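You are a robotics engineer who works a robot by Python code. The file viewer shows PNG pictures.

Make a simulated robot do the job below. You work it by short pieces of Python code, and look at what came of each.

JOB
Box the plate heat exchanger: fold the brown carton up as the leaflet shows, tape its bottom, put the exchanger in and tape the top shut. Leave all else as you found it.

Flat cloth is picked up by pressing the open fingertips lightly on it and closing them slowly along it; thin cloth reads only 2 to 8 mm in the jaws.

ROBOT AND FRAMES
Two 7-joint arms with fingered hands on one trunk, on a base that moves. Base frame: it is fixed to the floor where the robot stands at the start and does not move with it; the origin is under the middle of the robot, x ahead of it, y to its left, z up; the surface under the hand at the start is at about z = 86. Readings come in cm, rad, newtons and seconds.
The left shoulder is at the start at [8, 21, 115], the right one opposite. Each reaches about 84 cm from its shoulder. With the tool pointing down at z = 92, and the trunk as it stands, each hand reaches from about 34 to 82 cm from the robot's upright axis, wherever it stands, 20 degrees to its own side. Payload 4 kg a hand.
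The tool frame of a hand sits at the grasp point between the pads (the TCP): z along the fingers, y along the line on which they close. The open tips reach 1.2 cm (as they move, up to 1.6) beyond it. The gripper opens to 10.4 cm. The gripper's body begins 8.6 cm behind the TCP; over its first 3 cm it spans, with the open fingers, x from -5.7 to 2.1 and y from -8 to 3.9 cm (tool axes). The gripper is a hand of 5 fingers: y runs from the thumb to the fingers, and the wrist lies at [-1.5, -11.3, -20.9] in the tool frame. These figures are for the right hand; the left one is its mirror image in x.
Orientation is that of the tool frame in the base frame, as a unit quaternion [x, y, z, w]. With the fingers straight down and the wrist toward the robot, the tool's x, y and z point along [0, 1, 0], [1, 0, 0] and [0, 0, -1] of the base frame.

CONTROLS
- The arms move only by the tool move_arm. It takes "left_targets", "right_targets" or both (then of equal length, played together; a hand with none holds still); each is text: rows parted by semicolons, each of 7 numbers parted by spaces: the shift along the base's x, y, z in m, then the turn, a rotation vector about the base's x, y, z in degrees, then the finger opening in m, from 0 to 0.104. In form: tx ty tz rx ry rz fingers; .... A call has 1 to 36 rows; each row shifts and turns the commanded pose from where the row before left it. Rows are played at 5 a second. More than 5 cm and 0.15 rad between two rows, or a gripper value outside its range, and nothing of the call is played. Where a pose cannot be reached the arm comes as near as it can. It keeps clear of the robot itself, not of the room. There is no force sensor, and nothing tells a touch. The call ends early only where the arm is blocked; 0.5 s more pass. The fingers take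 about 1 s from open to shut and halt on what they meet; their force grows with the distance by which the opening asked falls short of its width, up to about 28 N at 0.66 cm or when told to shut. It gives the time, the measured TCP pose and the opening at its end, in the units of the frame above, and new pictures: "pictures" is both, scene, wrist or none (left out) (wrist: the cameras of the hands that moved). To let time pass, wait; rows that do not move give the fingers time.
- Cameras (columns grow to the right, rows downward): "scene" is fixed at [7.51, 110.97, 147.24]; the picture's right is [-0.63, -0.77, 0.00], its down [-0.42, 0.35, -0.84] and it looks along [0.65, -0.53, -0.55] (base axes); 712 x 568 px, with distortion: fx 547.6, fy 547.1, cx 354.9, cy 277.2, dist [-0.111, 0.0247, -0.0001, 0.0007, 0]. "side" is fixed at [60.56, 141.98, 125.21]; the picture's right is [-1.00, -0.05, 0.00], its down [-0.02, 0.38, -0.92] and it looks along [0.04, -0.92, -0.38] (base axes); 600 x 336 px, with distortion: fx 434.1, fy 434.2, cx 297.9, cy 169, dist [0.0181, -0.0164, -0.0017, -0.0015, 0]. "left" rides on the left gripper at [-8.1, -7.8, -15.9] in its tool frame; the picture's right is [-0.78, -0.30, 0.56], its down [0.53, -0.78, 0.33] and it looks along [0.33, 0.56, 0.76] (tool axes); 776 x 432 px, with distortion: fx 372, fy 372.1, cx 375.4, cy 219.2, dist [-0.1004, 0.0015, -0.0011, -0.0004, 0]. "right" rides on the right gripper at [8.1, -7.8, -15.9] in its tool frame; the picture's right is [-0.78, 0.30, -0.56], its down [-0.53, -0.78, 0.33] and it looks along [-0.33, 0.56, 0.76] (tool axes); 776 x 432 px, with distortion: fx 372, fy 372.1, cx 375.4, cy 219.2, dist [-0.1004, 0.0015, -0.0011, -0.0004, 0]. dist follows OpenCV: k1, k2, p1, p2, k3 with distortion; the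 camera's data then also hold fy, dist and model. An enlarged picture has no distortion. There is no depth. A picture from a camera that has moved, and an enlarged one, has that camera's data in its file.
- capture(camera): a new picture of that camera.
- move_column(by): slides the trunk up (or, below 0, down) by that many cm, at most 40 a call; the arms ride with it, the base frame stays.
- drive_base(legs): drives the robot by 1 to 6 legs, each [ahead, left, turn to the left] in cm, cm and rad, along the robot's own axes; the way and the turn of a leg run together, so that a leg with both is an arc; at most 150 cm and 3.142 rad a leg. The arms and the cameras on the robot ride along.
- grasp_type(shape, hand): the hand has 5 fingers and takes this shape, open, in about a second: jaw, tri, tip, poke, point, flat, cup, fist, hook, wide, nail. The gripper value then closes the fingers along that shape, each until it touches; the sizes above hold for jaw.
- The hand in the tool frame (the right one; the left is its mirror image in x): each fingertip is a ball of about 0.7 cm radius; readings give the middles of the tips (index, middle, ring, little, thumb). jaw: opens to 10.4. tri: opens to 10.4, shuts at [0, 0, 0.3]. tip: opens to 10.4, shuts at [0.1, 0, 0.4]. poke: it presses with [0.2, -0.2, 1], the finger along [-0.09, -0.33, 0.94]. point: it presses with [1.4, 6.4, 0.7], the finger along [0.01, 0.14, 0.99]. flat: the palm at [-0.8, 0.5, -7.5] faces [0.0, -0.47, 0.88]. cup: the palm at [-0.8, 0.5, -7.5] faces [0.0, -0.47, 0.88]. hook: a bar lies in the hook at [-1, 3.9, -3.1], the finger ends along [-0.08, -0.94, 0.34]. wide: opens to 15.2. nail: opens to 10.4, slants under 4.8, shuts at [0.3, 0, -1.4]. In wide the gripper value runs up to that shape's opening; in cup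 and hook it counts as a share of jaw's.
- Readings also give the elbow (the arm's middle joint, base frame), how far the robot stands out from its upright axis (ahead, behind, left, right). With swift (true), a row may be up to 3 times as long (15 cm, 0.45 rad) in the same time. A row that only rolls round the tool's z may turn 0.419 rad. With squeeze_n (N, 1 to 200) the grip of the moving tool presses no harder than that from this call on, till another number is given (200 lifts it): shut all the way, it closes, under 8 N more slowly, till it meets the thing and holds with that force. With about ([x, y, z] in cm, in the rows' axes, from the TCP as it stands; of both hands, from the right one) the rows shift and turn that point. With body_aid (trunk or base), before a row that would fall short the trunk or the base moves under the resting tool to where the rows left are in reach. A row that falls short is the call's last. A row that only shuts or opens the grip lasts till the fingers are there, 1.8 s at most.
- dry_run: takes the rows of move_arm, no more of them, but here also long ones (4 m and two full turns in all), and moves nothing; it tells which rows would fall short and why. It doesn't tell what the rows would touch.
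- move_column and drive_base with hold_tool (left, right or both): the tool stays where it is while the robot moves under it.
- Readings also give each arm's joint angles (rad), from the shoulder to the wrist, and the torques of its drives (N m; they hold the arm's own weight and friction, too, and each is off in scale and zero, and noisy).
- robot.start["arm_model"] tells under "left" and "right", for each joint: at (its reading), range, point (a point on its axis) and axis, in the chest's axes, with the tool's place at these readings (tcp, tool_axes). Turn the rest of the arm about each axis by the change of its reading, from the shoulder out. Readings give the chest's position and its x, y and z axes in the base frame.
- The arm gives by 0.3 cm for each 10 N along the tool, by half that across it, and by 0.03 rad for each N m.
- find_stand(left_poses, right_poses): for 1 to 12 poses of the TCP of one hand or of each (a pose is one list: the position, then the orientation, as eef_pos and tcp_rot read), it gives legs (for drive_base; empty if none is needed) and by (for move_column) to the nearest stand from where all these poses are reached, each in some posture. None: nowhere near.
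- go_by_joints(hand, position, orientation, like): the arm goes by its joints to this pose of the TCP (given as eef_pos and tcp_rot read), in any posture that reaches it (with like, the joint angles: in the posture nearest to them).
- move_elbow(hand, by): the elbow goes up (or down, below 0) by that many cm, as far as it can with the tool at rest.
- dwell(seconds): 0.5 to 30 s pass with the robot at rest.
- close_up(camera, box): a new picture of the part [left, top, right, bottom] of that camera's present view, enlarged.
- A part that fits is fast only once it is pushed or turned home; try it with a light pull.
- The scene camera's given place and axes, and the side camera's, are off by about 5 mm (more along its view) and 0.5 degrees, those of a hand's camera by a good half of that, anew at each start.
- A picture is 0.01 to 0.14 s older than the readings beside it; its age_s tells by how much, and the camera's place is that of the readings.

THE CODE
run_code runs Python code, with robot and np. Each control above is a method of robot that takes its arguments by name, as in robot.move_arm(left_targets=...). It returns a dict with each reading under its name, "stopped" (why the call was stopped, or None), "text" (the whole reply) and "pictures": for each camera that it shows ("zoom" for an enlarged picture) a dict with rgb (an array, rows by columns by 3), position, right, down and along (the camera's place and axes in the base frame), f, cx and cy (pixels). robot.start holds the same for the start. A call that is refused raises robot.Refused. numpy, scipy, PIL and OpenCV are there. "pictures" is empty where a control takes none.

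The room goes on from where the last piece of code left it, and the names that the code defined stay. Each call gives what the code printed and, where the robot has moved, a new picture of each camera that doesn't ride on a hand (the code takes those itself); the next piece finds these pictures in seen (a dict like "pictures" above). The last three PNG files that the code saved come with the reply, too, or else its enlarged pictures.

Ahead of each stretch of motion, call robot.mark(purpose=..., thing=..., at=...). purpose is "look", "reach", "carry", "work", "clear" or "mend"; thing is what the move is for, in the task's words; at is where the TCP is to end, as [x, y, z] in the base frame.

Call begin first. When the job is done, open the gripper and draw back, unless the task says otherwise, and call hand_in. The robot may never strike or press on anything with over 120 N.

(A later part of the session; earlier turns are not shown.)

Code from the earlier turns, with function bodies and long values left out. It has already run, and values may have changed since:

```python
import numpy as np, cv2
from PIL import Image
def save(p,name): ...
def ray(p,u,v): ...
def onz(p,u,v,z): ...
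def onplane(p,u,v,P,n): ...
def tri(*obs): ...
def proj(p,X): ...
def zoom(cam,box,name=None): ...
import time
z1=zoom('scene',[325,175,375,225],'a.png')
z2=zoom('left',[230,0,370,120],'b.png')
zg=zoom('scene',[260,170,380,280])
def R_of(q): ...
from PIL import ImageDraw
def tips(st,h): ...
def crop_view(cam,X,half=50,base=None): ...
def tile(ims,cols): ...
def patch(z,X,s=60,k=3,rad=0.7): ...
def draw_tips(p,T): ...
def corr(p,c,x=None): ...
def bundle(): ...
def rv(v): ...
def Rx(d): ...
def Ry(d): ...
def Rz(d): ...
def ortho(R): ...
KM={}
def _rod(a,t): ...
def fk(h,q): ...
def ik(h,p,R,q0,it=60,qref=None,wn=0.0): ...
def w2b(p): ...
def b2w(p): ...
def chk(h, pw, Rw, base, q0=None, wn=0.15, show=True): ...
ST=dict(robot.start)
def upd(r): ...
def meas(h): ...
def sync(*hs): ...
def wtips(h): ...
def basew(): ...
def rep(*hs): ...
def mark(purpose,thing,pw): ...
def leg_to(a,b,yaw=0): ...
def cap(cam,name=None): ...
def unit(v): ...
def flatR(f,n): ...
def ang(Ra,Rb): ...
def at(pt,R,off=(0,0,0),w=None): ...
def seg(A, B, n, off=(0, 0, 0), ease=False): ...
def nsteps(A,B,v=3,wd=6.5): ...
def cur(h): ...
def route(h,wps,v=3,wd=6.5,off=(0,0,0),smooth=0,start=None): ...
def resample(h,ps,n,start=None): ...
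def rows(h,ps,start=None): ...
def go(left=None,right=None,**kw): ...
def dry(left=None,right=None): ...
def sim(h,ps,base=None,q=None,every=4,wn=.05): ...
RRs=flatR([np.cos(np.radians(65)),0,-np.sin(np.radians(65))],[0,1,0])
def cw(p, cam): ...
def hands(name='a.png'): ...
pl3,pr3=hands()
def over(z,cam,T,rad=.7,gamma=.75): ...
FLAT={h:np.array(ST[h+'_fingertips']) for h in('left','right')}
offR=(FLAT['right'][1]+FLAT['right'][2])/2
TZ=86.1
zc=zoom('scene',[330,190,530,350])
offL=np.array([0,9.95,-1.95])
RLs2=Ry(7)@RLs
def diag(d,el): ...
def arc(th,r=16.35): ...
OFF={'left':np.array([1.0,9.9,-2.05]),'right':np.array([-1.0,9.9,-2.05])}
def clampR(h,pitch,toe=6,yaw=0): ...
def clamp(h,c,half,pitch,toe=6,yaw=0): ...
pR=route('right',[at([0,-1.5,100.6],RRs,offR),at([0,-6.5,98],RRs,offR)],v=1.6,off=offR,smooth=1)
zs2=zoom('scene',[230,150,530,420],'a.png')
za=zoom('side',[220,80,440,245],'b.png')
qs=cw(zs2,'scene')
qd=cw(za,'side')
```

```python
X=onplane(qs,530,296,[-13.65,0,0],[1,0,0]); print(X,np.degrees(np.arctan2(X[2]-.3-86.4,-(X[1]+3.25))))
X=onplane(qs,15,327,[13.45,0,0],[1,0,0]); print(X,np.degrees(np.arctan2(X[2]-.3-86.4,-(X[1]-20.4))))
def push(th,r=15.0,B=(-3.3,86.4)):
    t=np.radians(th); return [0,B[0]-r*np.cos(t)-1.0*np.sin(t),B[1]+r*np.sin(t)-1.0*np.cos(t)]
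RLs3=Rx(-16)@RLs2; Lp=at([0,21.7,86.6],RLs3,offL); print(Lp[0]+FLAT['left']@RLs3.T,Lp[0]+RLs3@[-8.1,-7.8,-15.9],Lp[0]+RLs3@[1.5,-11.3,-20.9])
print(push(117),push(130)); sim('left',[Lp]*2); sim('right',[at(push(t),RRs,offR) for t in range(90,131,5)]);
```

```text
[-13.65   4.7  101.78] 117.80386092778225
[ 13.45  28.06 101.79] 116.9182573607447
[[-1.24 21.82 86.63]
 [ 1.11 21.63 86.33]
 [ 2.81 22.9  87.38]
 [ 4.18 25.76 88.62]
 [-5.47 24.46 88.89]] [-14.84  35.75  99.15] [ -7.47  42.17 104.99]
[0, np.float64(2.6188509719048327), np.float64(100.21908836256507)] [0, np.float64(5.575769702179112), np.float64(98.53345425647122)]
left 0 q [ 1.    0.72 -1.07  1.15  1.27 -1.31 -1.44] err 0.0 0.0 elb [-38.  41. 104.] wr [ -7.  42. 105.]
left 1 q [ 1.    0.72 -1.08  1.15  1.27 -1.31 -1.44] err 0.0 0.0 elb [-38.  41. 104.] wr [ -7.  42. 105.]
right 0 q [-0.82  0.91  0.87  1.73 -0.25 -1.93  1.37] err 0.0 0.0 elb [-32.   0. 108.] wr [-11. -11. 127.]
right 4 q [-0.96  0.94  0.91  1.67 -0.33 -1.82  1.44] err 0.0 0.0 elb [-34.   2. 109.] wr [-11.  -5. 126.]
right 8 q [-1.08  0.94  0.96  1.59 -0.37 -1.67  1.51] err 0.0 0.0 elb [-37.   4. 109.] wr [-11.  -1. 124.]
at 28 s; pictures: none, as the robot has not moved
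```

```python
mark('work','brown carton',at(push(130),RRs,offR)[0])
pR=route('right',[at([0,-4.6,100.2],RRs,offR)],v=1.6,off=offR)+[at(push(t),RRs,offR) for t in [96,102,108,114,119,123,127,130,130.5,130.5]]
pL=seg(cur('left'),at([0,21.5,86.8],RLs3,offL),5,offL); pL+=[pL[-1]]*(len(pR)-5)
go(pL,pR); rep()
zs2=zoom('scene',[190,150,530,420],'a.png'); qs=cw(zs2,'scene'); print(wtips('right'))
pR=[at(push(t),RRs,offR) for t in [126,120,113,106,99,92,86]]+[at([0,-6.5,100],RRs,offR)]
mark('clear','brown carton',pR[-1][0])
go(None,pR); rep('right')
zs3=zoom('scene',[230,150,530,420],'b.png'); za=zoom('side',[220,80,440,245],'c.png')
```

```text
left [-3.37 31.25 84.78] w 0.01 dev [-0.34  0.33  0.2 ] rot [ 0.08 -0.33  0.21] 
   q [ 1.02  0.71 -1.07  1.19  1.25 -1.32 -1.42] elbow [-38.18  41.37 103.73] tq [-0.75  9.2   3.34  5.77  1.76  0.44  0.01]
right [ -1.42  12.59 106.49] w 0.03 dev [ 0.02  0.13 -0.09] rot [-0.21  0.17 -0.2 ] 
   q [-1.01  0.87  0.82  1.6  -0.28 -1.71  1.6 ] elbow [-35.88   1.41 106.56] tq [-0.08 12.59 -2.62  4.4   0.68  0.53 -0.03]
t 31.0 base [-54.1    3.21 127.02   0.11] stopped None
[[  2.62   5.79 100.27]
 [  1.2    6.03  98.5 ]
 [ -1.27   6.05  98.41]
 [ -4.32   5.7   99.75]
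 [  3.44   5.79 105.78]]
right [ -1.5    0.3  108.14] w 0.03 dev [-0.06  0.01  0.01] rot [ 0.04  0.04 -0.21] 
   q [-0.78  0.87  0.89  1.76 -0.2  -1.94  1.32] elbow [-31.66  -0.96 106.69] tq [-0.59 11.75 -2.64  3.77  0.55  0.58 -0.06]
t 33.2 base [-54.09   3.16 127.06   0.11] stopped None
at 33 s; pictures: scene, side, a.png, b.png, c.png
```

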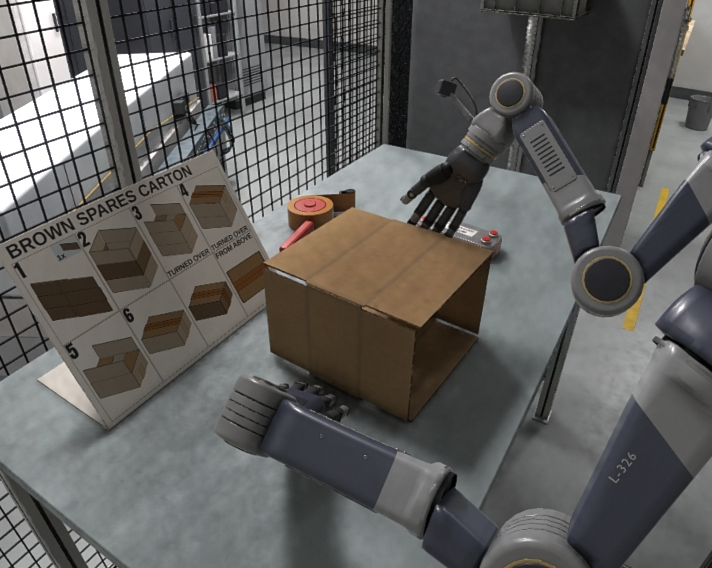

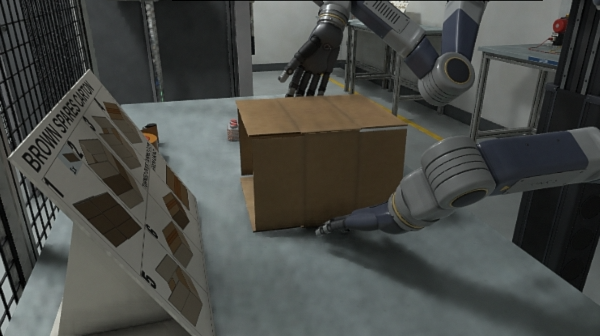

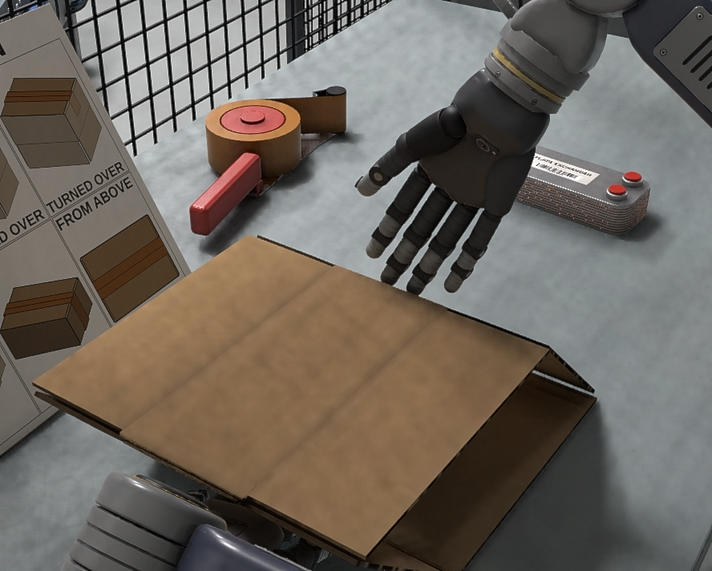

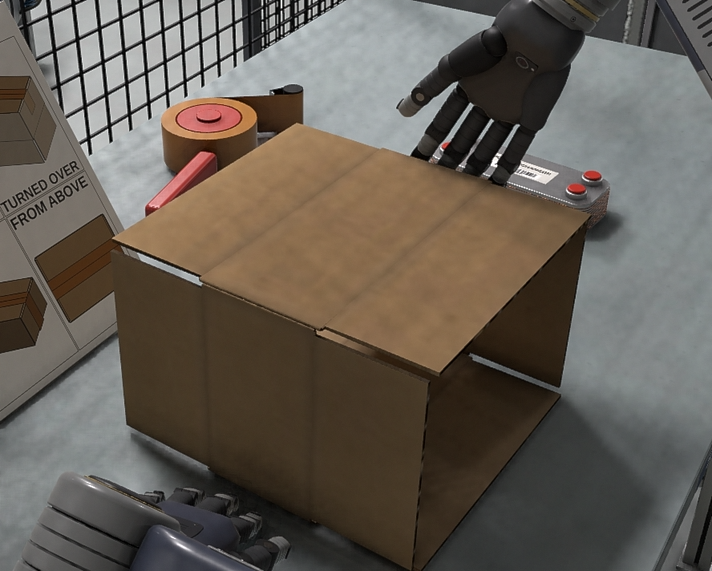

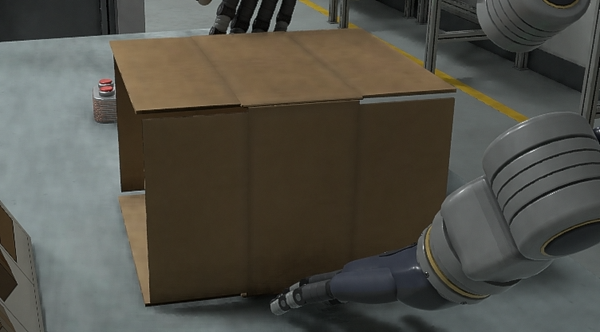

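```python
q1=cw(zs2,'scene'); qs=cw(zs3,'scene');qd=cw(za,'side')
print('peak',onplane(q1,547,347,[-13.65,0,0],[1,0,0]),onz(q1,596,398,86.4))
for a,b in [((296,124),(110,41)),((112,240),(134,111)),((590,215),(358,31)),((440,373),(456,90)),((129,428),(147,303))]: print(tri((qs,*a),(qd,*b)))
print(onz(qs,560,394,86.4),onz(qd,147,303,86.4),wtips('right'))
zoom('right',[250,50,520,220],'a.png');
```

```text
peak [-13.65   7.95  99.24] [-13.61  -4.03  86.4 ]
(array([ 13.44,  -5.06, 103.74]), array([0.03, 0.03]))
(array([ 13.65,  18.02, 103.6 ]), array([0.03, 0.03]))
(array([-13.58,  -5.57, 103.33]), array([0.07, 0.07]))
(array([-13.72,  18.03, 103.56]), array([0.03, 0.03]))
(array([13.29, 18.75, 86.42]), array([0.2, 0.2]))
[-13.66  -4.87  86.4 ] [13.34 18.37 86.4 ] [[  2.55  -6.49 101.9 ]
 [  1.    -6.42 100.07]
 [ -1.37  -6.65  99.9 ]
 [ -4.39  -6.56 101.36]
 [  3.36  -6.5  107.41]]
at 33 s; pictures: a.png
```

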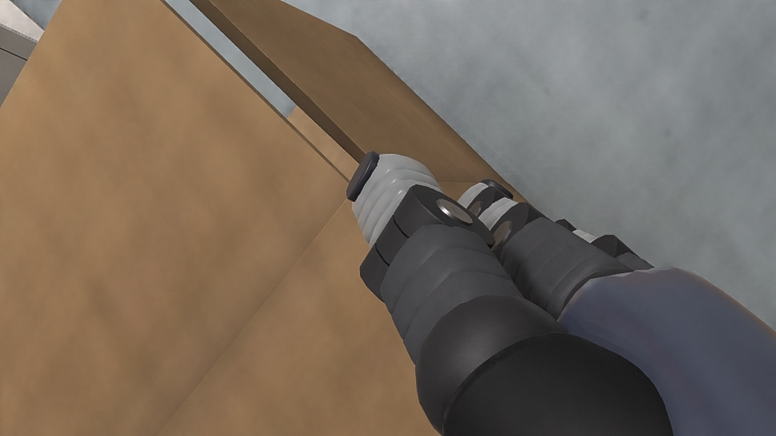

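```python
q=cw(z1,'scene'); zt=91.65
rc=onz(q,362,183,zt); print('roller',rc,'r',np.linalg.norm(onz(q,418,185,zt)-onz(q,306,182,zt))/2)
print('blade tip',onz(q,232,187,zt-.25),'blade base',onz(q,257,207,zt-.25),'tape on roller',onz(q,308,175,zt-.25))
print('roller bottom z',onplane(q,375,419,rc+1.3*unit(np.r_[(q['position']-rc)[:2],0]),np.r_[(q['position']-rc)[:2],0]))
q=cw(zg,'scene')
for z in (91.3,91.5): print('roll',(onz(q,188,184,z)+onz(q,425,188,z))/2,np.linalg.norm(onz(q,188,184,z)-onz(q,425,188,z))/2)
print('plate',[onz(q,*u,86.4) for u in [(326,372),(426,281),(480,237),(520,218),(296,372)]])
q2=cw(z2,'left'); print('plate L',[onz(q2,*u,86.4) for u in [(406,248),(584,0),(385,240)]])
zg2=zoom('scene',[275,180,365,265],'a.png'); zg3=zoom('side',[125,110,185,160],'b.png')
q3=cw(zc,'right')
```

```text
roller [ 33.53 -32.84  91.65] r 1.2137551523484544
blade tip [ 36.05 -31.51  91.4 ] blade base [ 34.99 -30.99  91.4 ] tape on roller [ 35.06 -32.96  91.4 ]
roller bottom z [ 32.57 -31.92  86.64]
roll [ 37.01 -21.37  91.3 ] 5.4103271243364235
roll [ 36.74 -21.05  91.5 ] 5.391014540586986
plate [array([ 31.15, -15.1 ,  86.4 ]), array([ 32.68, -24.48,  86.4 ]), array([ 33.27, -29.56,  86.4 ]), array([ 32.87, -32.31,  86.4 ]), array([ 32.23, -14.35,  86.4 ])]
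plate L [array([ 31.2 , -14.95,  86.4 ]), array([ 32.67, -30.82,  86.4 ]), array([ 33.58, -14.49,  86.4 ])]
at 33 s; pictures: a.png, b.png
```

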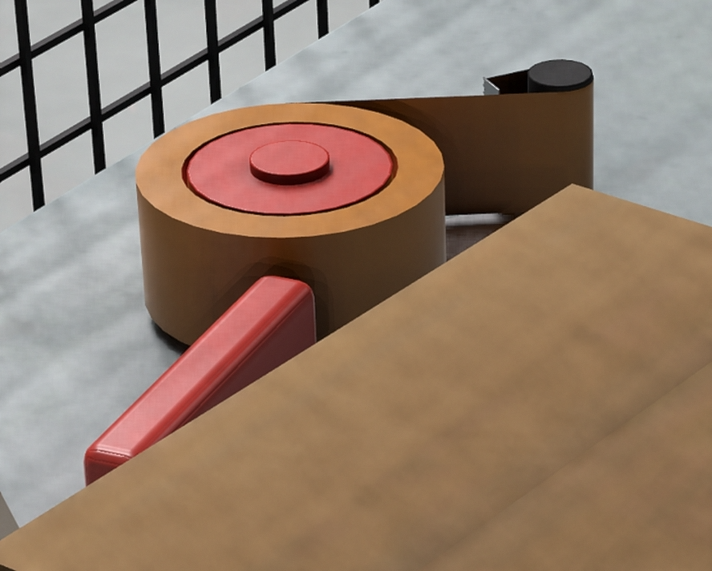

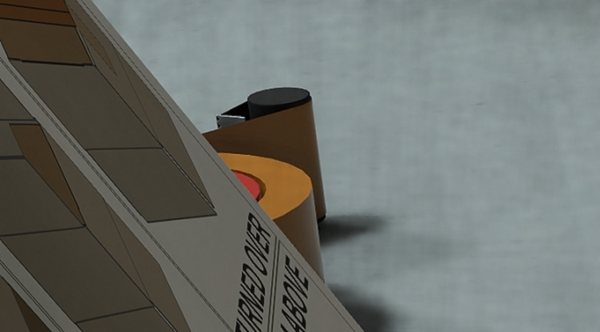

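```python
q=cw(z1,'scene');q3=cw(zg3,'side')
print('roller',tri((q,362,183),(q3,279,96))); print('tip',tri((q,232,187),(q3,217,116))); print('base',tri((q,257,207),(q3,242,119)))
print([onz(q3,*u,91.65) for u in [(279,96),(248,99),(310,94)]],[onz(q3,*u,91.4) for u in [(217,116),(242,119),(248,101)]])
# handle from the right camera's view on the way in
zz=cw(pr3,'right'); qg=cw(zg,'scene'); q2=cw(z2,'left')
print('handle top edges (z=90.3)',[onz(qg,*u,90.3) for u in [(152,400),(192,407),(284,267),(324,272)]])
print([onz(q2,*u,90.3) for u in [(219,370),(232,378),(341,170),(360,171)]])
print([onz(zz,*u,90.3) for u in [(56,84),(95,88),(65,0),(108,0)]])
```

```text
roller (array([ 33.5 , -32.79,  91.68]), array([0., 0.]))
tip (array([ 35.74, -31.12,  91.56]), array([0.06, 0.06]))
base (array([ 34.78, -30.71,  91.5 ]), array([0.06, 0.06]))
[array([ 33.52, -32.91,  91.65]), array([ 34.68, -32.75,  91.65]), array([ 32.33, -32.92,  91.65])] [array([ 35.77, -31.49,  91.4 ]), array([ 34.78, -30.86,  91.4 ]), array([ 34.77, -33.33,  91.4 ])]
handle top edges (z=90.3) [array([31.04, -3.97, 90.3 ]), array([29.34, -4.46, 90.3 ]), array([ 34.05, -16.06,  90.3 ]), array([ 32.31, -16.69,  90.3 ])]
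[array([31.4 , -3.46, 90.3 ]), array([29.66, -3.81, 90.3 ]), array([ 34.38, -15.67,  90.3 ]), array([ 32.55, -16.29,  90.3 ])]
[array([31.  , -3.11, 90.3 ]), array([26.01, -6.46, 90.3 ]), array([ 33.66, -10.14,  90.3 ]), array([ 28.36, -13.31,  90.3 ])]
at 33 s; pictures: none, as the robot has not moved
```

```python
GT=np.array([-21.2,3.8,-1.7])   # TCP in the gun frame (origin: roller centre)
RGT=np.diag([-1.,1,-1])         # tool axes in the gun frame
def gunR(t,phi):
    t=np.array(t,float);up=np.array([0,0,1.]);p=np.radians(phi)
    X=-(up*np.cos(p)+t*np.sin(p));Y=-t*np.cos(p)+up*np.sin(p);return np.c_[X,Y,np.cross(X,Y)]
def gpose(roller,t,phi,w=None):
    Rg=gunR(t,phi); return (np.array(roller,float)+Rg@GT,Rg@RGT,w)
def tape_keys(c,t,top):
    c=np.array([c[0],c[1],0.]);t=np.array(t)
    K=[(-15,-5,-20),(-13.2,-5,-20),(-13.2,0,-15),(-12,1.2,-10),(-6,1.2,0),(0,1.2,5),(6,1.2,20),(12,1.2,40),(13.2,0,55),(13.2,-7.5,60),(13.2,-7.5,35)]
    return [gpose(c+t*s+[0,0,top+z],t,ph) for s,z,ph in K]
def evalpath(h,ps,base,seeds):
    best=None
    for q0 in seeds:
        Rb=Rz(base[3]);c=np.array(base[:3],float);q=np.array(q0,float);mg=9;E=0;el=999;Q=[];m=KM[h]
        for i,p in enumerate(ps):
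            q,ep,er,Pp=ik(h,Rb.T@(p[0]-c),Rb.T@p[1],q,it=40 if i==0 else 20,wn=.15);Q.append(q)
            E=max(E,ep+er/3);mg=min(mg,np.min(np.minimum(q-m['lo'],m['hi']-q)));el=min(el,(Pp[3]+c)[2])
        if best is None or (E>.1,-mg)<(best[0]>.1,-best[1]): best=(E,mg,el,np.array(Q))
    return best
t0=time.time();res=[]
for g in (30,45,60,75,90):
    t=Rz(g)@[0,1,0]
    for cx in (40,47,54):
      for cy in (-20,-8,4):
        E,mg,el,Q=evalpath('right',tape_keys((cx,cy),t,104.9),(0,0,130,0),[[0,.8,.3,1.2,0,-1,0]])
        res.append((g,cx,cy,round(E,1),round(mg,2),round(el)))
    print([r[1:] for r in res[-9:]],g)
print(time.time()-t0)
```

```text
[(40, -20, np.float64(1.2), np.float64(0.0), 100), (40, -8, np.float64(0.0), np.float64(0.1), 100), (40, 4, np.float64(0.0), np.float64(0.3), 100), (47, -20, np.float64(0.0), np.float64(0.14), 100), (47, -8, np.float64(0.0), np.float64(0.31), 100), (47, 4, np.float64(0.0), np.float64(0.46), 102), (54, -20, np.float64(0.0), np.float64(0.34), 100), (54, -8, np.float64(0.0), np.float64(0.47), 100), (54, 4, np.float64(0.0), np.float64(0.4), 104)] 30
[(40, -20, np.float64(3.6), np.float64(0.0), 100), (40, -8, np.float64(0.0), np.float64(0.04), 100), (40, 4, np.float64(0.0), np.float64(0.31), 100), (47, -20, np.float64(0.0), np.float64(0.04), 100), (47, -8, np.float64(0.0), np.float64(0.22), 100), (47, 4, np.float64(0.0), np.float64(0.48), 101), (54, -20, np.float64(0.0), np.float64(0.12), 100), (54, -8, np.float64(0.0), np.float64(0.29), 100), (54, 4, np.float64(0.0), np.float64(0.42), 101)] 45
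[(40, -20, np.float64(4.3), np.float64(0.0), 100), (40, -8, np.float64(1.5), np.float64(0.0), 100), (40, 4, np.float64(0.0), np.float64(0.25), 100), (47, -20, np.float64(0.0), np.float64(0.0), 101), (47, -8, np.float64(0.0), np.float64(0.1), 101), (47, 4, np.float64(0.0), np.float64(0.33), 100), (54, -20, np.float64(0.0), np.float64(0.13), 100), (54, -8, np.float64(0.0), np.float64(0.04), 100), (54, 4, np.float64(0.0), np.float64(0.12), 100)] 60
[(40, -20, np.float64(0.0), np.float64(0.05), 101), (40, -8, np.float64(1.7), np.float64(0.0), 100), (40, 4, np.float64(0.0), np.float64(0.11), 100), (47, -20, np.float64(0.0), np.float64(0.14), 100), (47, -8, np.float64(0.0), np.float64(0.05), 101), (47, 4, np.float64(0.0), np.float64(0.03), 100), (54, -20, np.float64(0.1), np.float64(0.0), 101), (54, -8, np.float64(0.0), np.float64(0.18), 100), (54, 4, np.float64(0.0), np.float64(0.35), 101)] 75
[(40, -20, np.float64(0.0), np.float64(0.0), 100), (40, -8, np.float64(0.0), np.float64(0.04), 101), (40, 4, np.float64(0.0), np.float64(0.06), 101), (47, -20, np.float64(0.0), np.float64(0.07), 101), (47, -8, np.float64(0.0), np.float64(0.14), 100), (47, 4, np.float64(0.0), np.float64(0.14), 100), (54, -20, np.float64(4.0), np.float64(0.0), 100), (54, -8, np.float64(1.9), np.float64(0.0), 101), (54, 4, np.float64(2.0), np.float64(0.0), 101)] 90
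7.649981737136841
at 33 s; pictures: none, as the robot has not moved
```

```python
def hand_caps(h,p,R,tp=None):
    s=1 if h=='right' else -1; M=np.array([s,1,1.]); tp=FLAT[h] if tp is None else np.array(tp)
    W_=lambda x:p+R@(np.array(x,float)*M)
    kn=[(0.7,2.6,-7.0),(-1.1,2.9,-6.8),(-2.9,2.6,-7.0),(-4.6,2.0,-7.4)]; C=[]
    for k,t in zip(kn,tp[:4]):
        k_=np.array(k); t_=t*M; d=t_-k_; L=np.linalg.norm(d); bow=np.sqrt(max(0,(8.6**2-L*L)))/2*.8
        n=unit(np.cross([1,0,0],d))*-1; m=(k_+t_)/2+n*bow
        C+=[(W_(k_),W_(m),.9,'f'),(W_(m),W_(t_),.75,'f')]
    t_=tp[4]*M; b=np.array([1.0,-3.0,-9.5]); m=(b+t_)/2
    C+=[(W_(b),W_(m),1.6,'f'),(W_(m),W_(t_),.85,'f')]
    C+=[(W_([0,2.2,-7.4]),W_([-.2,-3.6,-11.2]),1.7,'p'),(W_([-4,1.8,-7.6]),W_([-3,-3.6,-11.2]),1.7,'p')]
    C+=[(W_([-1.5,-6.0,-13.9]),W_([-1.5,-11.3,-20.9]),4.0,'w'),(W_([8.1,-7.8,-15.9]),W_([8.1,-8.6,-17.2]),2.4,'c'),(W_([8,-9,-18]),W_([2,-9,-18]),.8,'c')]
    return C
def arm_caps(Pw): return [(Pw[1],Pw[3],5.2,'u'),(Pw[3],Pw[5],4.6,'a'),(Pw[5],Pw[5]+1e-3,5.2,'a'),(Pw[3],Pw[3]+1e-3,5.8,'u')]
def body_caps(base):
    c=np.array(base[:3],float);Rb=Rz(base[3]); return [(c+Rb@[-6,0,-70],c+Rb@[-6,0,15],9,'b'),(c+Rb@[2,-14,5],c+Rb@[2,14,5],8,'b')]
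def capdist(C1,C2):
    s=np.linspace(0,1,9)[:,None];best=(99,'')
    for a,b,r,n in C1:
        X=a+(b-a)*s
        for c,d,r2,n2 in C2:
            e=d-c;t=np.clip((X-c)@e/(e@e),0,1)[:,None];dd=np.linalg.norm(X-c-t*e,axis=1).min()-r-r2
            if dd<best[0]: best=(round(float(dd),1),n+n2)
    return best
def panels(c,R,top=(0,0,0,0),bot=(0,0,0,0)):
    # c: centre of the walls; R columns: across the seam (17), along the seam (23.7), up. flap angles: (-x,+x,-y,+y), 0 upright
    c=np.array(c,float);out={};hx,hy,hz,F=8.55,11.9,5.05,8.55
    for k,(n,hw,hn) in enumerate([((-1,0,0),hy,hx),((1,0,0),hy,hx),((0,-1,0),hx,hy),((0,1,0),hx,hy)]):
        n=np.array(n,float);e=np.cross([0,0,1],n);up=np.array([0,0,1.])
        out['w%d'%k]=(c+R@(n*hn-e*hw-up*hz),R@(2*hw*e),R@(2*hz*up))
        for nm,sg,an in(('t',1,top),('b',-1,bot)):
            a=np.radians(an[k]);d=sg*up*np.cos(a)-n*np.sin(a)
            out[nm+str(k)]=(c+R@(n*hn-e*(hw-.25)+sg*up*hz),R@(2*(hw-.25)*e),R@(F*d))
    return out
def pandist(C,PN,skip=''):
    s=np.linspace(0,1,9)[:,None];res={}
    for k,(o,e1,e2) in PN.items():
        for a,b,r,n in C:
            if n in skip: continue
            X=a+(b-a)*s-o;u=np.clip(X@e1/(e1@e1),0,1)[:,None];v=np.clip(X@e2/(e2@e2),0,1)[:,None]
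            dd=np.linalg.norm(X-u*e1-v*e2,axis=1).min()-r-.15
            if dd<res.get(k,(99,))[0]: res[k]=(round(float(dd),1),n)
    return dict(sorted(res.items(),key=lambda kv:kv[1][0])[:3])
def tabdist(C,skip=''):
    s=np.linspace(0,1,9)[:,None];best=(99,'')
    for a,b,r,n in C:
        if n in skip: continue
        X=a+(b-a)*s; dz=np.maximum(X[:,2]-TZ,0); da=np.maximum(-26.5-0.077*X[:,1]-X[:,0],0); dd=np.hypot(dz,da).min()-r
        if dd<best[0]: best=(round(float(dd),1),n)
    return best
def look(eye,tgt,f=600,W=480,H=400):
    al=unit(np.array(tgt,float)-eye);r=unit(np.cross(al,[0,0,1]));return dict(position=np.array(eye,float),along=al,right=r,down=np.cross(al,r),f=f,cx=W/2,cy=H/2,W=W,H=H)
def render(cam,caps=(),PN={}):
    im=Image.new('RGB',(cam['W'],cam['H']),(240,240,240));d=ImageDraw.Draw(im);items=[]
    d.polygon([tuple(x) for x in proj(cam,[[-30.3,50,TZ],[-22,-58,TZ],[50,-58,TZ],[45,50,TZ]])],fill=(190,200,200))
    dep=lambda X:(X-cam['position'])@cam['along']
    for k,(o,e1,e2) in PN.items():
        sh=.55+.4*abs(unit(np.cross(e1,e2))@unit([.3,.5,.8]))
        for i in range(8):
            for j in range(4):
                Q=np.array([o+e1*(i+a)/8+e2*(j+b)/4 for a,b in((0,0),(1,0),(1,1),(0,1))]);items.append((dep(Q.mean(0)),'q',Q,tuple(int(sh*v) for v in(215,165,100))))
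    col=dict(f=(90,90,90),p=(70,70,130),w=(150,150,150),c=(10,10,10),u=(110,110,160),a=(130,130,170),b=(60,60,60),g=(210,40,40),r=(200,120,20))
    for a,b,r,n in caps:
        for t in np.linspace(0,1,max(2,int(np.linalg.norm(b-a)/r*3))): X=a+(b-a)*t;items.append((dep(X)-r*.5,'s',(X,r),col[n]))
    for z,k,g,c in sorted(items,key=lambda x:-x[0]):
        if z<5: continue
        if k=='q': d.polygon([tuple(x) for x in proj(cam,g)],fill=c)
        else:
            u,v=proj(cam,g[0])[0];rr=g[1]*cam['f']/z;d.ellipse([u-rr,v-rr,u+rr,v+rr],fill=c,outline=tuple(int(x*.8) for x in c))
    return im
# check the capsule model against the real picture
def now_caps():
    C=[];b=basew()
    for h in('left','right'):
        p,R=meas(h);Pp=fk(h,np.array(ST[h+'_joint angles']))[2]@Rz(b[3]).T+b[:3];C+=hand_caps(h,p,R,ST[h+'_fingertips'])+arm_caps(Pp)
    return C+body_caps(b)
def overlay(p,cam,C,PN={}):
    q=cw(p,cam);im=Image.fromarray(p['rgb']);d=ImageDraw.Draw(im)
    for a,b,r,n in C:
        for X in(a,b):
            z=(X-q['position'])@q['along']
            if z>8: u,v=proj(q,X)[0];rr=r*q['f']/z;d.ellipse([u-rr,v-rr,u+rr,v+rr],outline=(255,255,0))
    for o,e1,e2 in PN.values(): d.line([tuple(x) for x in proj(q,[o,o+e1,o+e1+e2,o+e2,o])],fill=(0,255,255))
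    return im
PN=panels([0,6.6,94.95],Ry(90))
overlay(zoom('scene',[200,50,712,500]),'scene',now_caps(),PN).save('a.png'); overlay(zoom('side',[200,0,600,260]),'side',now_caps(),PN).save('b.png')
```

```text
at 33 s; pictures: a.png, b.png
```

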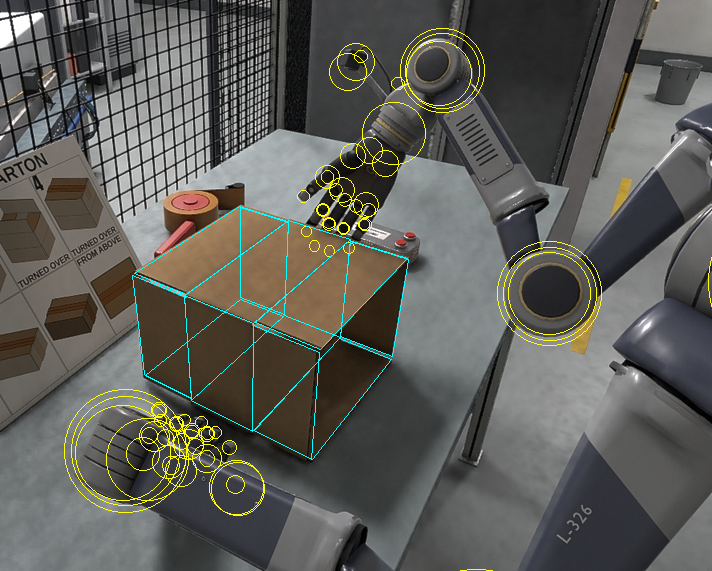

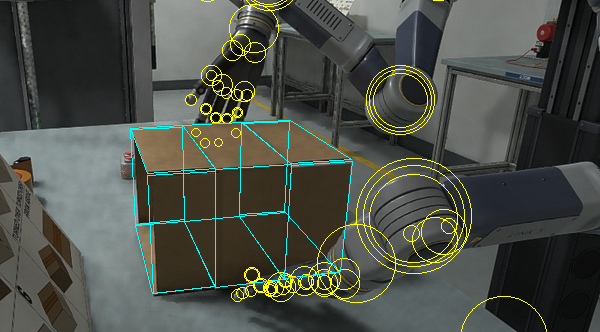

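```python
def both(PL,PR,base,PNs=None,qL=None,qR=None,every=3,tl=None,tr_=None,skip='f',wn=.1,extra=None):
    qs={'left':np.array(ST['left_joint angles']) if qL is None else qL,'right':np.array(ST['right_joint angles']) if qR is None else qR}
    oL=sim('left',PL,base,qs['left'],0,wn);oR=sim('right',PR,base,qs['right'],0,wn);fr=[]
    for i in range(len(PL)):
        CL=hand_caps('left',*PL[i][:2],tl(i) if callable(tl) else tl)+arm_caps(oL[i][3]);CR=hand_caps('right',*PR[i][:2],tr_(i) if callable(tr_) else tr_)+arm_caps(oR[i][3])
        if extra: CR=CR+extra(i)
        PN=PNs[i] if isinstance(PNs,list) else (PNs or {}); fr.append((CL+CR+body_caps(base),PN))
        if every and(i%every==0 or i==len(PL)-1):
            mg=lambda h,o:'%.2f(j%d)'%(np.minimum(o[0]-KM[h]['lo'],KM[h]['hi']-o[0]).min(),np.minimum(o[0]-KM[h]['lo'],KM[h]['hi']-o[0]).argmin()+1)+(' ERR%.1f'%(o[1]+o[2]/3) if o[1]+o[2]>.3 else '')
            nb=lambda C:[c for c in C if c[3]!='u']
            print(i,'L',mg('left',oL[i]),'R',mg('right',oR[i]),'LR',capdist(CL,CR),'body',capdist(nb(CL)+nb(CR),body_caps(base)),'tab',tabdist(CL+CR),'boxL',list(pandist(CL,PN,skip).items())[:1],'boxR',list(pandist(CR,PN,skip).items())[:1])
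    return fr,oL,oR
def sheet(fr,idx,name,eyes=([30,100,150],),tgt=(-15,5,105)):
    tile([render(look(np.array(e,float),tgt,f=430,W=380,H=320),*fr[i]) for e in eyes for i in idx],len(idx)).save(name)
def flappose(h,c,yaw,al,tilt=20,pitch=90,r=6.5,top=104.7):
    # fingertip on a short flap at fold angle al
    s=1 if h=='right' else -1; a=np.radians(al); u=11.9-r*np.sin(a)+.95*np.cos(a); z=top+r*np.cos(a)+.95*np.sin(a)
    return at(np.array([c[0],c[1],0])+Rz(yaw)@[0,-s*u,z],clampR(h,pitch,tilt,yaw),OFF[h])
for cz,ca,yaw in [(135,-7,75),(135,-7,45),(140,-7,0)]:
    base=basew();base[2]=cz;print('---',cz,ca,yaw)
    PP={h:[] for h in('left','right')};PNs=[]
    for t in np.linspace(0,90,10):
        tr_=np.radians(t);c=[ca*t/90,6.6,TZ+.6+8.7*np.cos(tr_)+13.6*np.sin(tr_)]
        for h in PP: PP[h].append(clamp(h,c,12.9,t))
        PNs.append(panels(c,Ry(t-90)))
    for y in np.linspace(0,yaw,7)[1:]:
        for h in PP: PP[h].append(clamp(h,c,12.9,90,yaw=y))
        PNs.append(panels(c,Rz(y)))
    for al in (0,0,25,50,75,100,135):
        for h in PP: PP[h].append(flappose(h,c,yaw,al,tilt=30))
        PNs.append(panels(c,Rz(yaw),top=(0,0,al,al)))
    fr,oL,oR=both(PP['left'],PP['right'],base,PNs,qL=np.array([1.3,.3,-1.2,1.9,1,-.5,1]),qR=np.array([-1.,.3,1,1.9,0,-.5,1]))
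    if yaw==75: sheet(fr,[0,9,15,22],'a.png',eyes=([30,100,150],[90,0,140]))
```

```text
--- 135 -7 75
0 L 0.41(j1) R 0.67(j1) LR (24.0, 'ff') body (1.2, 'ab') tab (3.6, 'a') boxL [('t3', (1.2, 'p'))] boxR [('t2', (1.2, 'p'))]
3 L 0.60(j4) R 0.43(j1) LR (24.0, 'ff') body (1.5, 'ab') tab (11.7, 'f') boxL [('t3', (1.2, 'p'))] boxR [('t2', (1.2, 'p'))]
6 L 0.42(j6) R 0.00(j1) ERR14.5 LR (24.0, 'ff') body (21.9, 'ab') tab (15.0, 'f') boxL [('t3', (1.2, 'p'))] boxR [('t2', (1.2, 'p'))]
9 L 0.26(j6) R 0.00(j1) ERR35.5 LR (24.0, 'ff') body (25.6, 'ab') tab (12.7, 'f') boxL [('t3', (1.2, 'p'))] boxR [('t2', (1.2, 'p'))]
12 L 0.22(j7) R 0.00(j1) ERR59.3 LR (24.0, 'ff') body (20.4, 'ab') tab (12.7, 'f') boxL [('t3', (1.2, 'p'))] boxR [('t2', (1.2, 'p'))]
15 L 0.01(j7) R 0.00(j1) ERR81.9 LR (24.0, 'ff') body (-0.9, 'ab') tab (4.9, 'a') boxL [('t3', (1.2, 'p'))] boxR [('t2', (1.2, 'p'))]
18 L 0.00(j1) ERR1.1 R 0.00(j1) ERR68.9 LR (18.0, 'ff') body (-0.4, 'ab') tab (10.2, 'a') boxL [('t0', (6.7, 'p'))] boxR [('t0', (6.7, 'p'))]
21 L 0.00(j1) ERR2.8 R 0.00(j1) ERR68.0 LR (8.6, 'ff') body (0.3, 'ab') tab (9.0, 'a') boxL [('t0', (3.7, 'p'))] boxR [('t0', (3.7, 'p'))]
22 L 0.00(j1) ERR5.9 R 0.00(j1) ERR62.3 LR (11.2, 'ff') body (1.0, 'ab') tab (10.6, 'a') boxL [('w3', (1.1, 'p'))] boxR [('w2', (1.1, 'p'))]
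--- 135 -7 45
0 L 0.41(j1) R 0.67(j1) LR (24.0, 'ff') body (1.2, 'ab') tab (3.6, 'a') boxL [('t3', (1.2, 'p'))] boxR [('t2', (1.2, 'p'))]
3 L 0.60(j4) R 0.43(j1) LR (24.0, 'ff') body (1.5, 'ab') tab (11.7, 'f') boxL [('t3', (1.2, 'p'))] boxR [('t2', (1.2, 'p'))]
6 L 0.42(j6) R 0.00(j1) ERR14.5 LR (24.0, 'ff') body (21.9, 'ab') tab (15.0, 'f') boxL [('t3', (1.2, 'p'))] boxR [('t2', (1.2, 'p'))]
9 L 0.26(j6) R 0.00(j1) ERR35.5 LR (24.0, 'ff') body (25.6, 'ab') tab (12.7, 'f') boxL [('t3', (1.2, 'p'))] boxR [('t2', (1.2, 'p'))]
12 L 0.35(j6) R 0.00(j1) ERR51.4 LR (24.0, 'ff') body (24.0, 'ab') tab (12.7, 'f') boxL [('t3', (1.2, 'p'))] boxR [('t2', (1.2, 'p'))]
15 L 0.11(j7) R 0.00(j1) ERR64.6 LR (24.0, 'ff') body (18.5, 'ab') tab (12.3, 'a') boxL [('t3', (1.2, 'p'))] boxR [('t2', (1.2, 'p'))]
18 L 0.17(j7) R 0.00(j1) ERR30.2 LR (18.0, 'ff') body (14.0, 'ab') tab (19.0, 'u') boxL [('t0', (6.7, 'p'))] boxR [('t0', (6.7, 'p'))]
21 L 0.37(j4) R 0.00(j1) ERR28.7 LR (8.6, 'ff') body (12.1, 'ab') tab (16.9, 'f') boxL [('t0', (3.7, 'p'))] boxR [('t0', (3.7, 'p'))]
22 L 0.40(j4) R 0.00(j1) ERR28.9 LR (11.2, 'ff') body (5.4, 'ab') tab (13.2, 'f') boxL [('w3', (1.1, 'p'))] boxR [('w2', (1.1, 'p'))]
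--- 140 -7 0
0 L 0.34(j1) R 0.69(j1) LR (24.0, 'ff') body (3.7, 'ab') tab (3.6, 'a') boxL [('t3', (1.2, 'p'))] boxR [('t2', (1.2, 'p'))]
3 L 0.74(j4) R 0.38(j1) LR (24.0, 'ff') body (0.5, 'ab') tab (11.7, 'f') boxL [('t3', (1.2, 'p'))] boxR [('t2', (1.2, 'p'))]
6 L 0.49(j6) R 0.00(j1) ERR9.2 LR (24.0, 'ff') body (17.1, 'ab') tab (15.0, 'f') boxL [('t3', (1.2, 'p'))] boxR [('t2', (1.2, 'p'))]
9 L 0.29(j6) R 0.00(j1) ERR34.3 LR (24.0, 'ff') body (26.3, 'ab') tab (12.7, 'f') boxL [('t3', (1.2, 'p'))] boxR [('t2', (1.2, 'p'))]
12 L 0.36(j6) R 0.00(j1) ERR37.7 LR (24.0, 'ff') body (26.4, 'ab') tab (12.7, 'f') boxL [('t3', (1.2, 'p'))] boxR [('t2', (1.2, 'p'))]
15 L 0.43(j6) R 0.00(j1) ERR37.8 LR (24.0, 'ff') body (26.4, 'ab') tab (12.7, 'f') boxL [('t3', (1.2, 'p'))] boxR [('t2', (1.2, 'p'))]
18 L 0.42(j6) R 0.00(j1) ERR9.3 LR (18.0, 'ff') body (25.6, 'ab') tab (23.4, 'f') boxL [('t0', (6.7, 'p'))] boxR [('t0', (6.7, 'p'))]
21 L 0.59(j6) R 0.00(j1) ERR25.4 LR (8.6, 'ff') body (24.9, 'ab') tab (16.9, 'f') boxL [('t0', (3.7, 'p'))] boxR [('t0', (3.7, 'p'))]
22 L 0.60(j6) R 0.00(j1) ERR23.5 LR (11.2, 'ff') body (23.6, 'ab') tab (13.2, 'f') boxL [('w3', (1.1, 'p'))] boxR [('w2', (1.1, 'p'))]
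at 33 s; pictures: a.png
```

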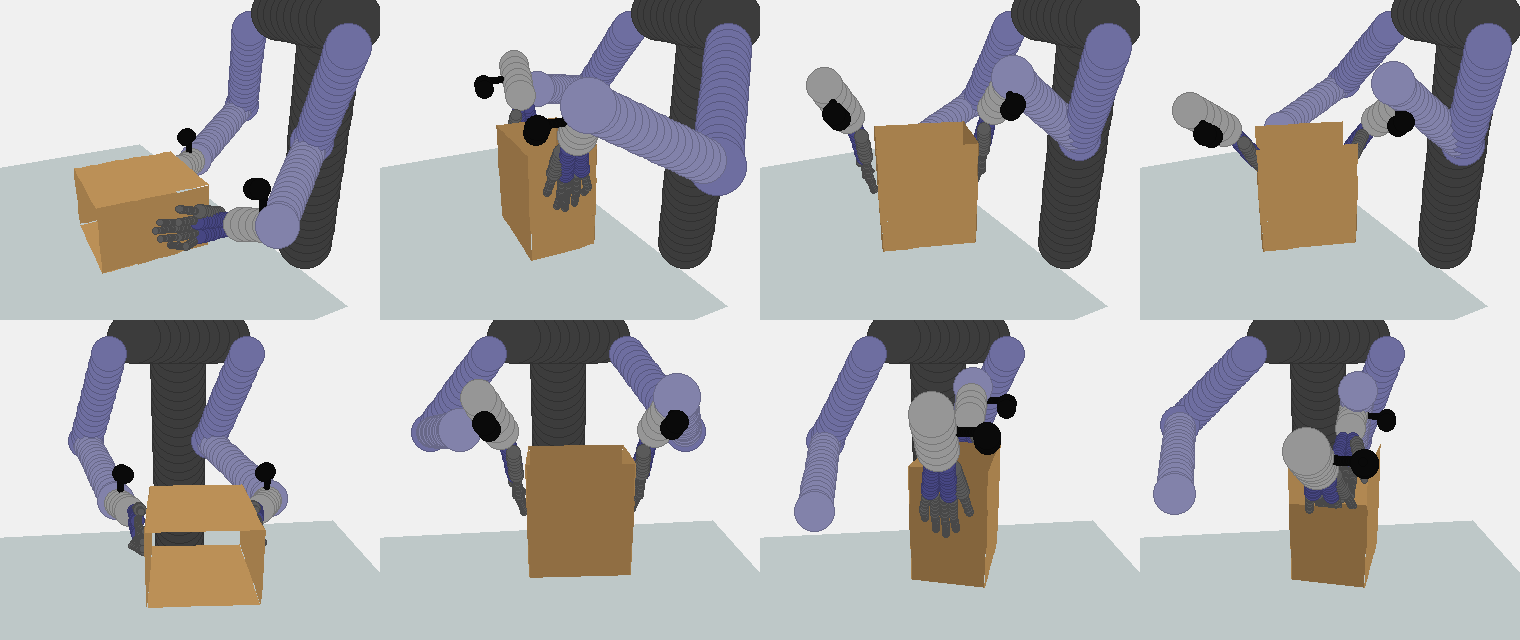

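```python
def plan_stand(ca,yaw,toe,p0,cb=6.6,lead=True):
    PP={h:[] for h in('left','right')};PNs=[]
    for t in np.linspace(0,90,10):
        tr_=np.radians(t);c=[ca*t/90,6.6+(cb-6.6)*t/90,TZ+.6+8.7*np.cos(tr_)+13.6*np.sin(tr_)]
        for h in PP: PP[h].append(clamp(h,c,12.9,t+p0,toe))
        PNs.append(panels(c,Ry(t-90)))
    for y in np.linspace(0,yaw,7)[1:]:
        for h in PP: PP[h].append(clamp(h,c,12.9,90+p0,toe,yaw=y))
        PNs.append(panels(c,Rz(y)))
    for al in (0,0,25,50,75,100,135):
        for h in PP: PP[h].append(flappose(h,c,yaw,al,tilt=30,pitch=80))
        PNs.append(panels(c,Rz(yaw),top=(0,0,al,al)))
    return PP,PNs
for cz,ca,yaw,toe,ba in [(135,-5,45,20,-54),(135,-5,60,20,-54),(135,-8,45,20,-58)]:
    base=basew();base[2]=cz;base[0]=ba;print('---',cz,ca,yaw,toe,ba)
    PP,PNs=plan_stand(ca,yaw,toe,0)
    q0={h:sim(h,route(h,[PP[h][0]]),base,None,0,.1)[-1][0] for h in PP}; print(q0)
    fr,oL,oR=both(PP['left'],PP['right'],base,PNs,qL=q0['left'],qR=q0['right'])
    if yaw==45 and ba==-54: sheet(fr,[0,9,15,22],'a.png',eyes=([30,100,150],[90,0,140]))
```

```text
--- 135 -5 45 20 -54
{'left': array([ 1.09, -0.04, -0.6 ,  1.19,  1.67, -1.3 , -0.43]), 'right': array([-0.79, -0.17,  0.77,  1.26,  2.09, -0.89, -0.57])}
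0 L 0.71(j6) R 0.79(j5) LR (24.0, 'ff') body (8.4, 'ab') tab (3.6, 'a') boxL [('t3', (3.4, 'p'))] boxR [('t2', (3.4, 'p'))]
3 L 0.61(j6) R 0.72(j4) LR (24.0, 'ff') body (8.7, 'ab') tab (11.6, 'f') boxL [('t3', (3.4, 'p'))] boxR [('t2', (3.4, 'p'))]
6 L 0.36(j6) R 0.12(j6) LR (24.0, 'ff') body (11.6, 'ab') tab (15.0, 'f') boxL [('t3', (3.4, 'p'))] boxR [('t2', (3.4, 'p'))]
9 L 0.26(j6) R 0.02(j6) LR (24.0, 'ff') body (22.1, 'ab') tab (12.7, 'f') boxL [('t3', (3.4, 'p'))] boxR [('t2', (3.4, 'p'))]
12 L 0.38(j6) R 0.04(j6) LR (24.0, 'ff') body (24.1, 'ab') tab (12.7, 'f') boxL [('t3', (3.4, 'p'))] boxR [('t2', (3.4, 'p'))]
15 L 0.37(j4) R 0.00(j4) ERR2.2 LR (24.0, 'ff') body (9.0, 'ab') tab (12.7, 'f') boxL [('t3', (3.4, 'p'))] boxR [('t2', (3.4, 'p'))]
18 L 0.16(j4) R 0.00(j6) LR (18.0, 'ff') body (12.7, 'ab') tab (18.9, 'u') boxL [('t0', (5.5, 'p'))] boxR [('t0', (5.5, 'p'))]
21 L 0.36(j4) R 0.18(j6) LR (8.6, 'ff') body (11.0, 'ab') tab (16.9, 'f') boxL [('t0', (2.4, 'p'))] boxR [('t0', (2.4, 'p'))]
22 L 0.40(j4) R 0.17(j6) LR (11.2, 'ff') body (3.7, 'ab') tab (13.2, 'f') boxL [('w3', (0.9, 'p'))] boxR [('w2', (0.9, 'p'))]
--- 135 -5 60 20 -54
{'left': array([ 1.09, -0.04, -0.6 ,  1.19,  1.67, -1.3 , -0.43]), 'right': array([-0.79, -0.17,  0.77,  1.26,  2.09, -0.89, -0.57])}
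0 L 0.71(j6) R 0.79(j5) LR (24.0, 'ff') body (8.4, 'ab') tab (3.6, 'a') boxL [('t3', (3.4, 'p'))] boxR [('t2', (3.4, 'p'))]
3 L 0.61(j6) R 0.72(j4) LR (24.0, 'ff') body (8.7, 'ab') tab (11.6, 'f') boxL [('t3', (3.4, 'p'))] boxR [('t2', (3.4, 'p'))]
6 L 0.36(j6) R 0.12(j6) LR (24.0, 'ff') body (11.6, 'ab') tab (15.0, 'f') boxL [('t3', (3.4, 'p'))] boxR [('t2', (3.4, 'p'))]
9 L 0.26(j6) R 0.02(j6) LR (24.0, 'ff') body (22.1, 'ab') tab (12.7, 'f') boxL [('t3', (3.4, 'p'))] boxR [('t2', (3.4, 'p'))]
12 L 0.37(j6) R 0.06(j6) LR (24.0, 'ff') body (19.9, 'ab') tab (12.7, 'f') boxL [('t3', (3.4, 'p'))] boxR [('t2', (3.4, 'p'))]
15 L 0.24(j4) R 0.00(j4) ERR7.2 LR (24.0, 'ff') body (-3.2, 'ab') tab (12.7, 'f') boxL [('t3', (3.4, 'p'))] boxR [('t2', (3.4, 'p'))]
18 L 0.08(j4) R 0.00(j4) ERR5.7 LR (18.0, 'ff') body (-4.1, 'ab') tab (23.4, 'f') boxL [('t0', (5.5, 'p'))] boxR [('t0', (5.5, 'p'))]
21 L 0.31(j4) R 0.00(j4) ERR12.1 LR (8.6, 'ff') body (-6.5, 'ab') tab (16.9, 'f') boxL [('t0', (2.4, 'p'))] boxR [('t0', (2.4, 'p'))]
22 L 0.35(j4) R 0.00(j4) ERR3.9 LR (11.2, 'ff') body (-7.4, 'ab') tab (13.2, 'f') boxL [('w3', (0.9, 'p'))] boxR [('w2', (0.9, 'p'))]
--- 135 -8 45 20 -58
{'left': array([ 0.84,  0.09, -0.51,  1.08,  1.8 , -1.17, -0.45]), 'right': array([-0.93,  0.03,  1.13,  1.15,  1.8 , -1.02, -0.48])}
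0 L 0.83(j6) R 0.95(j1) LR (24.0, 'ff') body (9.9, 'ab') tab (3.6, 'a') boxL [('t3', (3.4, 'p'))] boxR [('t2', (3.4, 'p'))]
3 L 0.69(j6) R 0.74(j1) LR (24.0, 'ff') body (10.5, 'ab') tab (11.6, 'f') boxL [('t3', (3.4, 'p'))] boxR [('t2', (3.4, 'p'))]
6 L 0.39(j6) R 0.13(j6) LR (24.0, 'ff') body (13.0, 'ab') tab (15.0, 'f') boxL [('t3', (3.4, 'p'))] boxR [('t2', (3.4, 'p'))]
9 L 0.25(j6) R 0.02(j6) LR (24.0, 'ff') body (22.4, 'ab') tab (12.7, 'f') boxL [('t3', (3.4, 'p'))] boxR [('t2', (3.4, 'p'))]
12 L 0.39(j6) R 0.05(j6) LR (24.0, 'ff') body (24.5, 'ab') tab (12.7, 'f') boxL [('t3', (3.4, 'p'))] boxR [('t2', (3.4, 'p'))]
15 L 0.40(j4) R 0.00(j4) ERR3.1 LR (24.0, 'ff') body (11.2, 'ab') tab (12.7, 'f') boxL [('t3', (3.4, 'p'))] boxR [('t2', (3.4, 'p'))]
18 L 0.20(j4) R 0.00(j4) ERR12.2 LR (18.0, 'ff') body (13.6, 'ab') tab (21.1, 'u') boxL [('t0', (5.5, 'p'))] boxR [('t0', (5.5, 'p'))]
21 L 0.39(j4) R 0.21(j6) LR (8.6, 'ff') body (12.5, 'ab') tab (16.9, 'f') boxL [('t0', (2.4, 'p'))] boxR [('t0', (2.4, 'p'))]
22 L 0.43(j4) R 0.08(j4) LR (11.2, 'ff') body (6.1, 'ab') tab (13.2, 'f') boxL [('w3', (0.9, 'p'))] boxR [('w2', (0.9, 'p'))]
at 33 s; pictures: a.png
```

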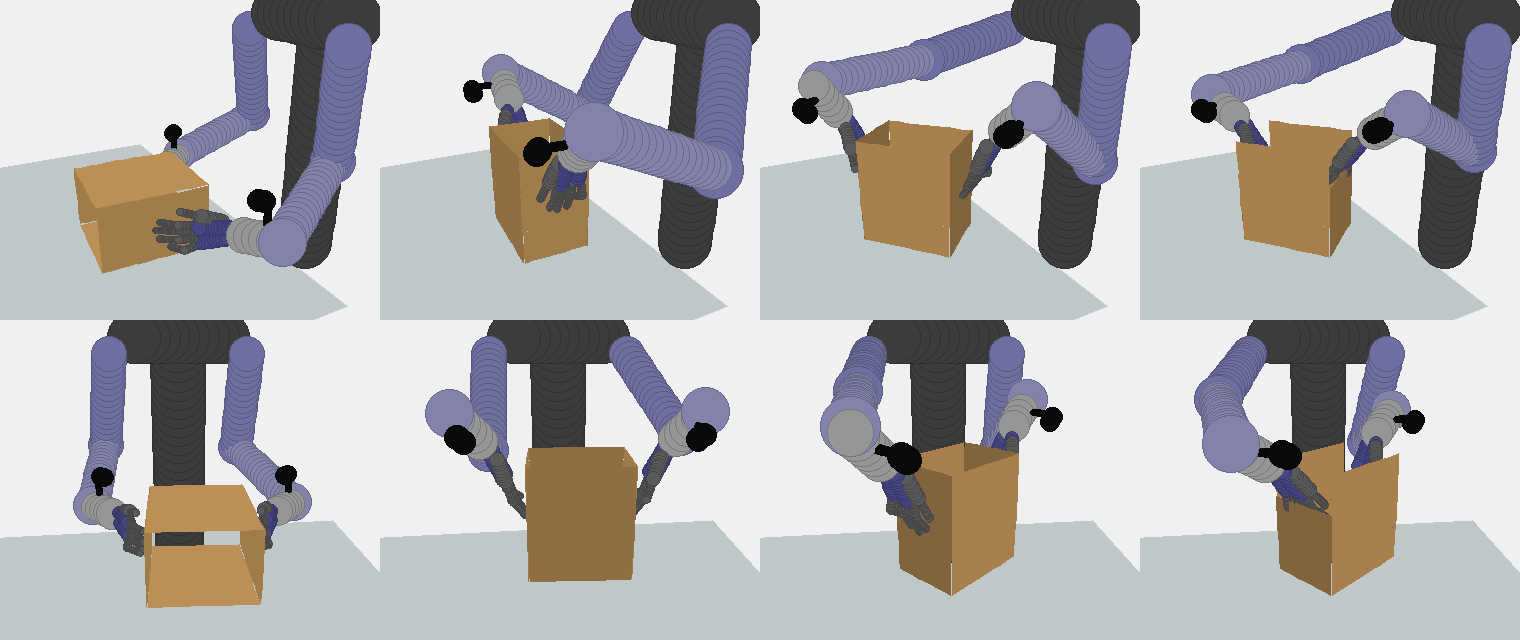

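```python
OFF={'left':np.array([0,9.95,-2.03]),'right':np.array([0,9.95,-2.03])}
cc=np.array([-2.6,6.55,95.0]);TOE=15
pL=route('left',[at([-.5,22.8,89.5],RLs3,OFF['left']),clamp('left',cc,14.6,0,TOE)],off=OFF['left'],smooth=1)
pR=route('right',[at([0,-8.6,100],RRs,OFF['right']),clamp('right',cc,14.6,0,TOE)],off=OFF['right'],smooth=1)
n=max(len(pL),len(pR));pL=resample('left',pL,n);pR=resample('right',pR,n)
PN=panels([0,6.6,94.85],Ry(90)); fr,oL,oR=both(pL,pR,basew(),PN,every=2,skip='')
print(oL[-1][0],oR[-1][0],oL[-1][3][3],oR[-1][3][3]); dry(pL,pR)
```

```text
0 L 0.64(j6) R 0.07(j6) LR (24.1, 'uu') body (14.8, 'ab') tab (1.7, 'f') boxL [('w3', (3.0, 'f'))] boxR [('w2', (0.5, 'f'))]
2 L 0.61(j6) R 0.07(j6) LR (23.7, 'uu') body (13.8, 'ab') tab (2.8, 'f') boxL [('w3', (3.2, 'f'))] boxR [('w2', (1.8, 'f'))]
4 L 0.59(j6) R 0.15(j6) LR (23.6, 'uu') body (11.1, 'ab') tab (3.3, 'f') boxL [('w3', (2.9, 'f'))] boxR [('w2', (2.1, 'f'))]
6 L 0.57(j6) R 0.28(j6) LR (25.3, 'uu') body (7.6, 'ab') tab (3.0, 'f') boxL [('w3', (2.6, 'f'))] boxR [('w2', (2.0, 'f'))]
8 L 0.56(j6) R 0.48(j6) LR (28.9, 'uu') body (5.1, 'ab') tab (2.5, 'f') boxL [('w3', (2.4, 'f'))] boxR [('w2', (2.0, 'f'))]
10 L 0.55(j6) R 0.23(j1) LR (28.8, 'ff') body (2.3, 'ab') tab (2.1, 'f') boxL [('w3', (2.2, 'f'))] boxR [('w2', (1.9, 'f'))]
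12 L 0.53(j6) R 0.27(j1) LR (18.3, 'uu') body (-1.4, 'ab') tab (1.8, 'f') boxL [('w3', (2.0, 'f'))] boxR [('w2', (1.9, 'f'))]
14 L 0.52(j6) R 0.32(j3) LR (12.0, 'uu') body (-0.2, 'ab') tab (1.8, 'f') boxL [('w3', (1.9, 'f'))] boxR [('w2', (1.8, 'f'))]
16 L 0.53(j6) R 0.23(j3) LR (8.4, 'uu') body (1.3, 'ab') tab (1.9, 'a') boxL [('w3', (1.8, 'f'))] boxR [('w2', (1.8, 'f'))]
18 L 0.59(j6) R 0.18(j3) LR (6.5, 'uu') body (2.2, 'ab') tab (1.9, 'a') boxL [('w3', (1.6, 'f'))] boxR [('w2', (1.8, 'f'))]
19 L 0.64(j6) R 0.17(j3) LR (5.8, 'uu') body (2.4, 'ab') tab (2.2, 'a') boxL [('w3', (1.4, 'f'))] boxR [('w2', (1.8, 'f'))]
[ 1.15 -0.24 -0.47  1.55  1.51 -1.37 -0.23] [-1.39  0.65  2.39  1.61  1.09 -1.61 -0.42] [-50.82  16.24  98.41] [-44.15   1.2  104.02]
left every row is in reach
left fingertips at the last pose, as now bent (base frame): [[54.2, 75.5, 96.4], [55.3, 75.9, 94.2], [54.3, 75.9, 92.0], [51.9, 76.0, 89.7], [49.6, 76.0, 99.2]]
right every row is in reach
right fingertips at the last pose, as now bent (base frame): [[62.7, 46.9, 96.2], [63.6, 47.5, 94.0], [62.9, 46.9, 91.8], [60.7, 45.6, 89.6], [58.7, 44.5, 99.2]]
at 33 s; pictures: scene, side
```

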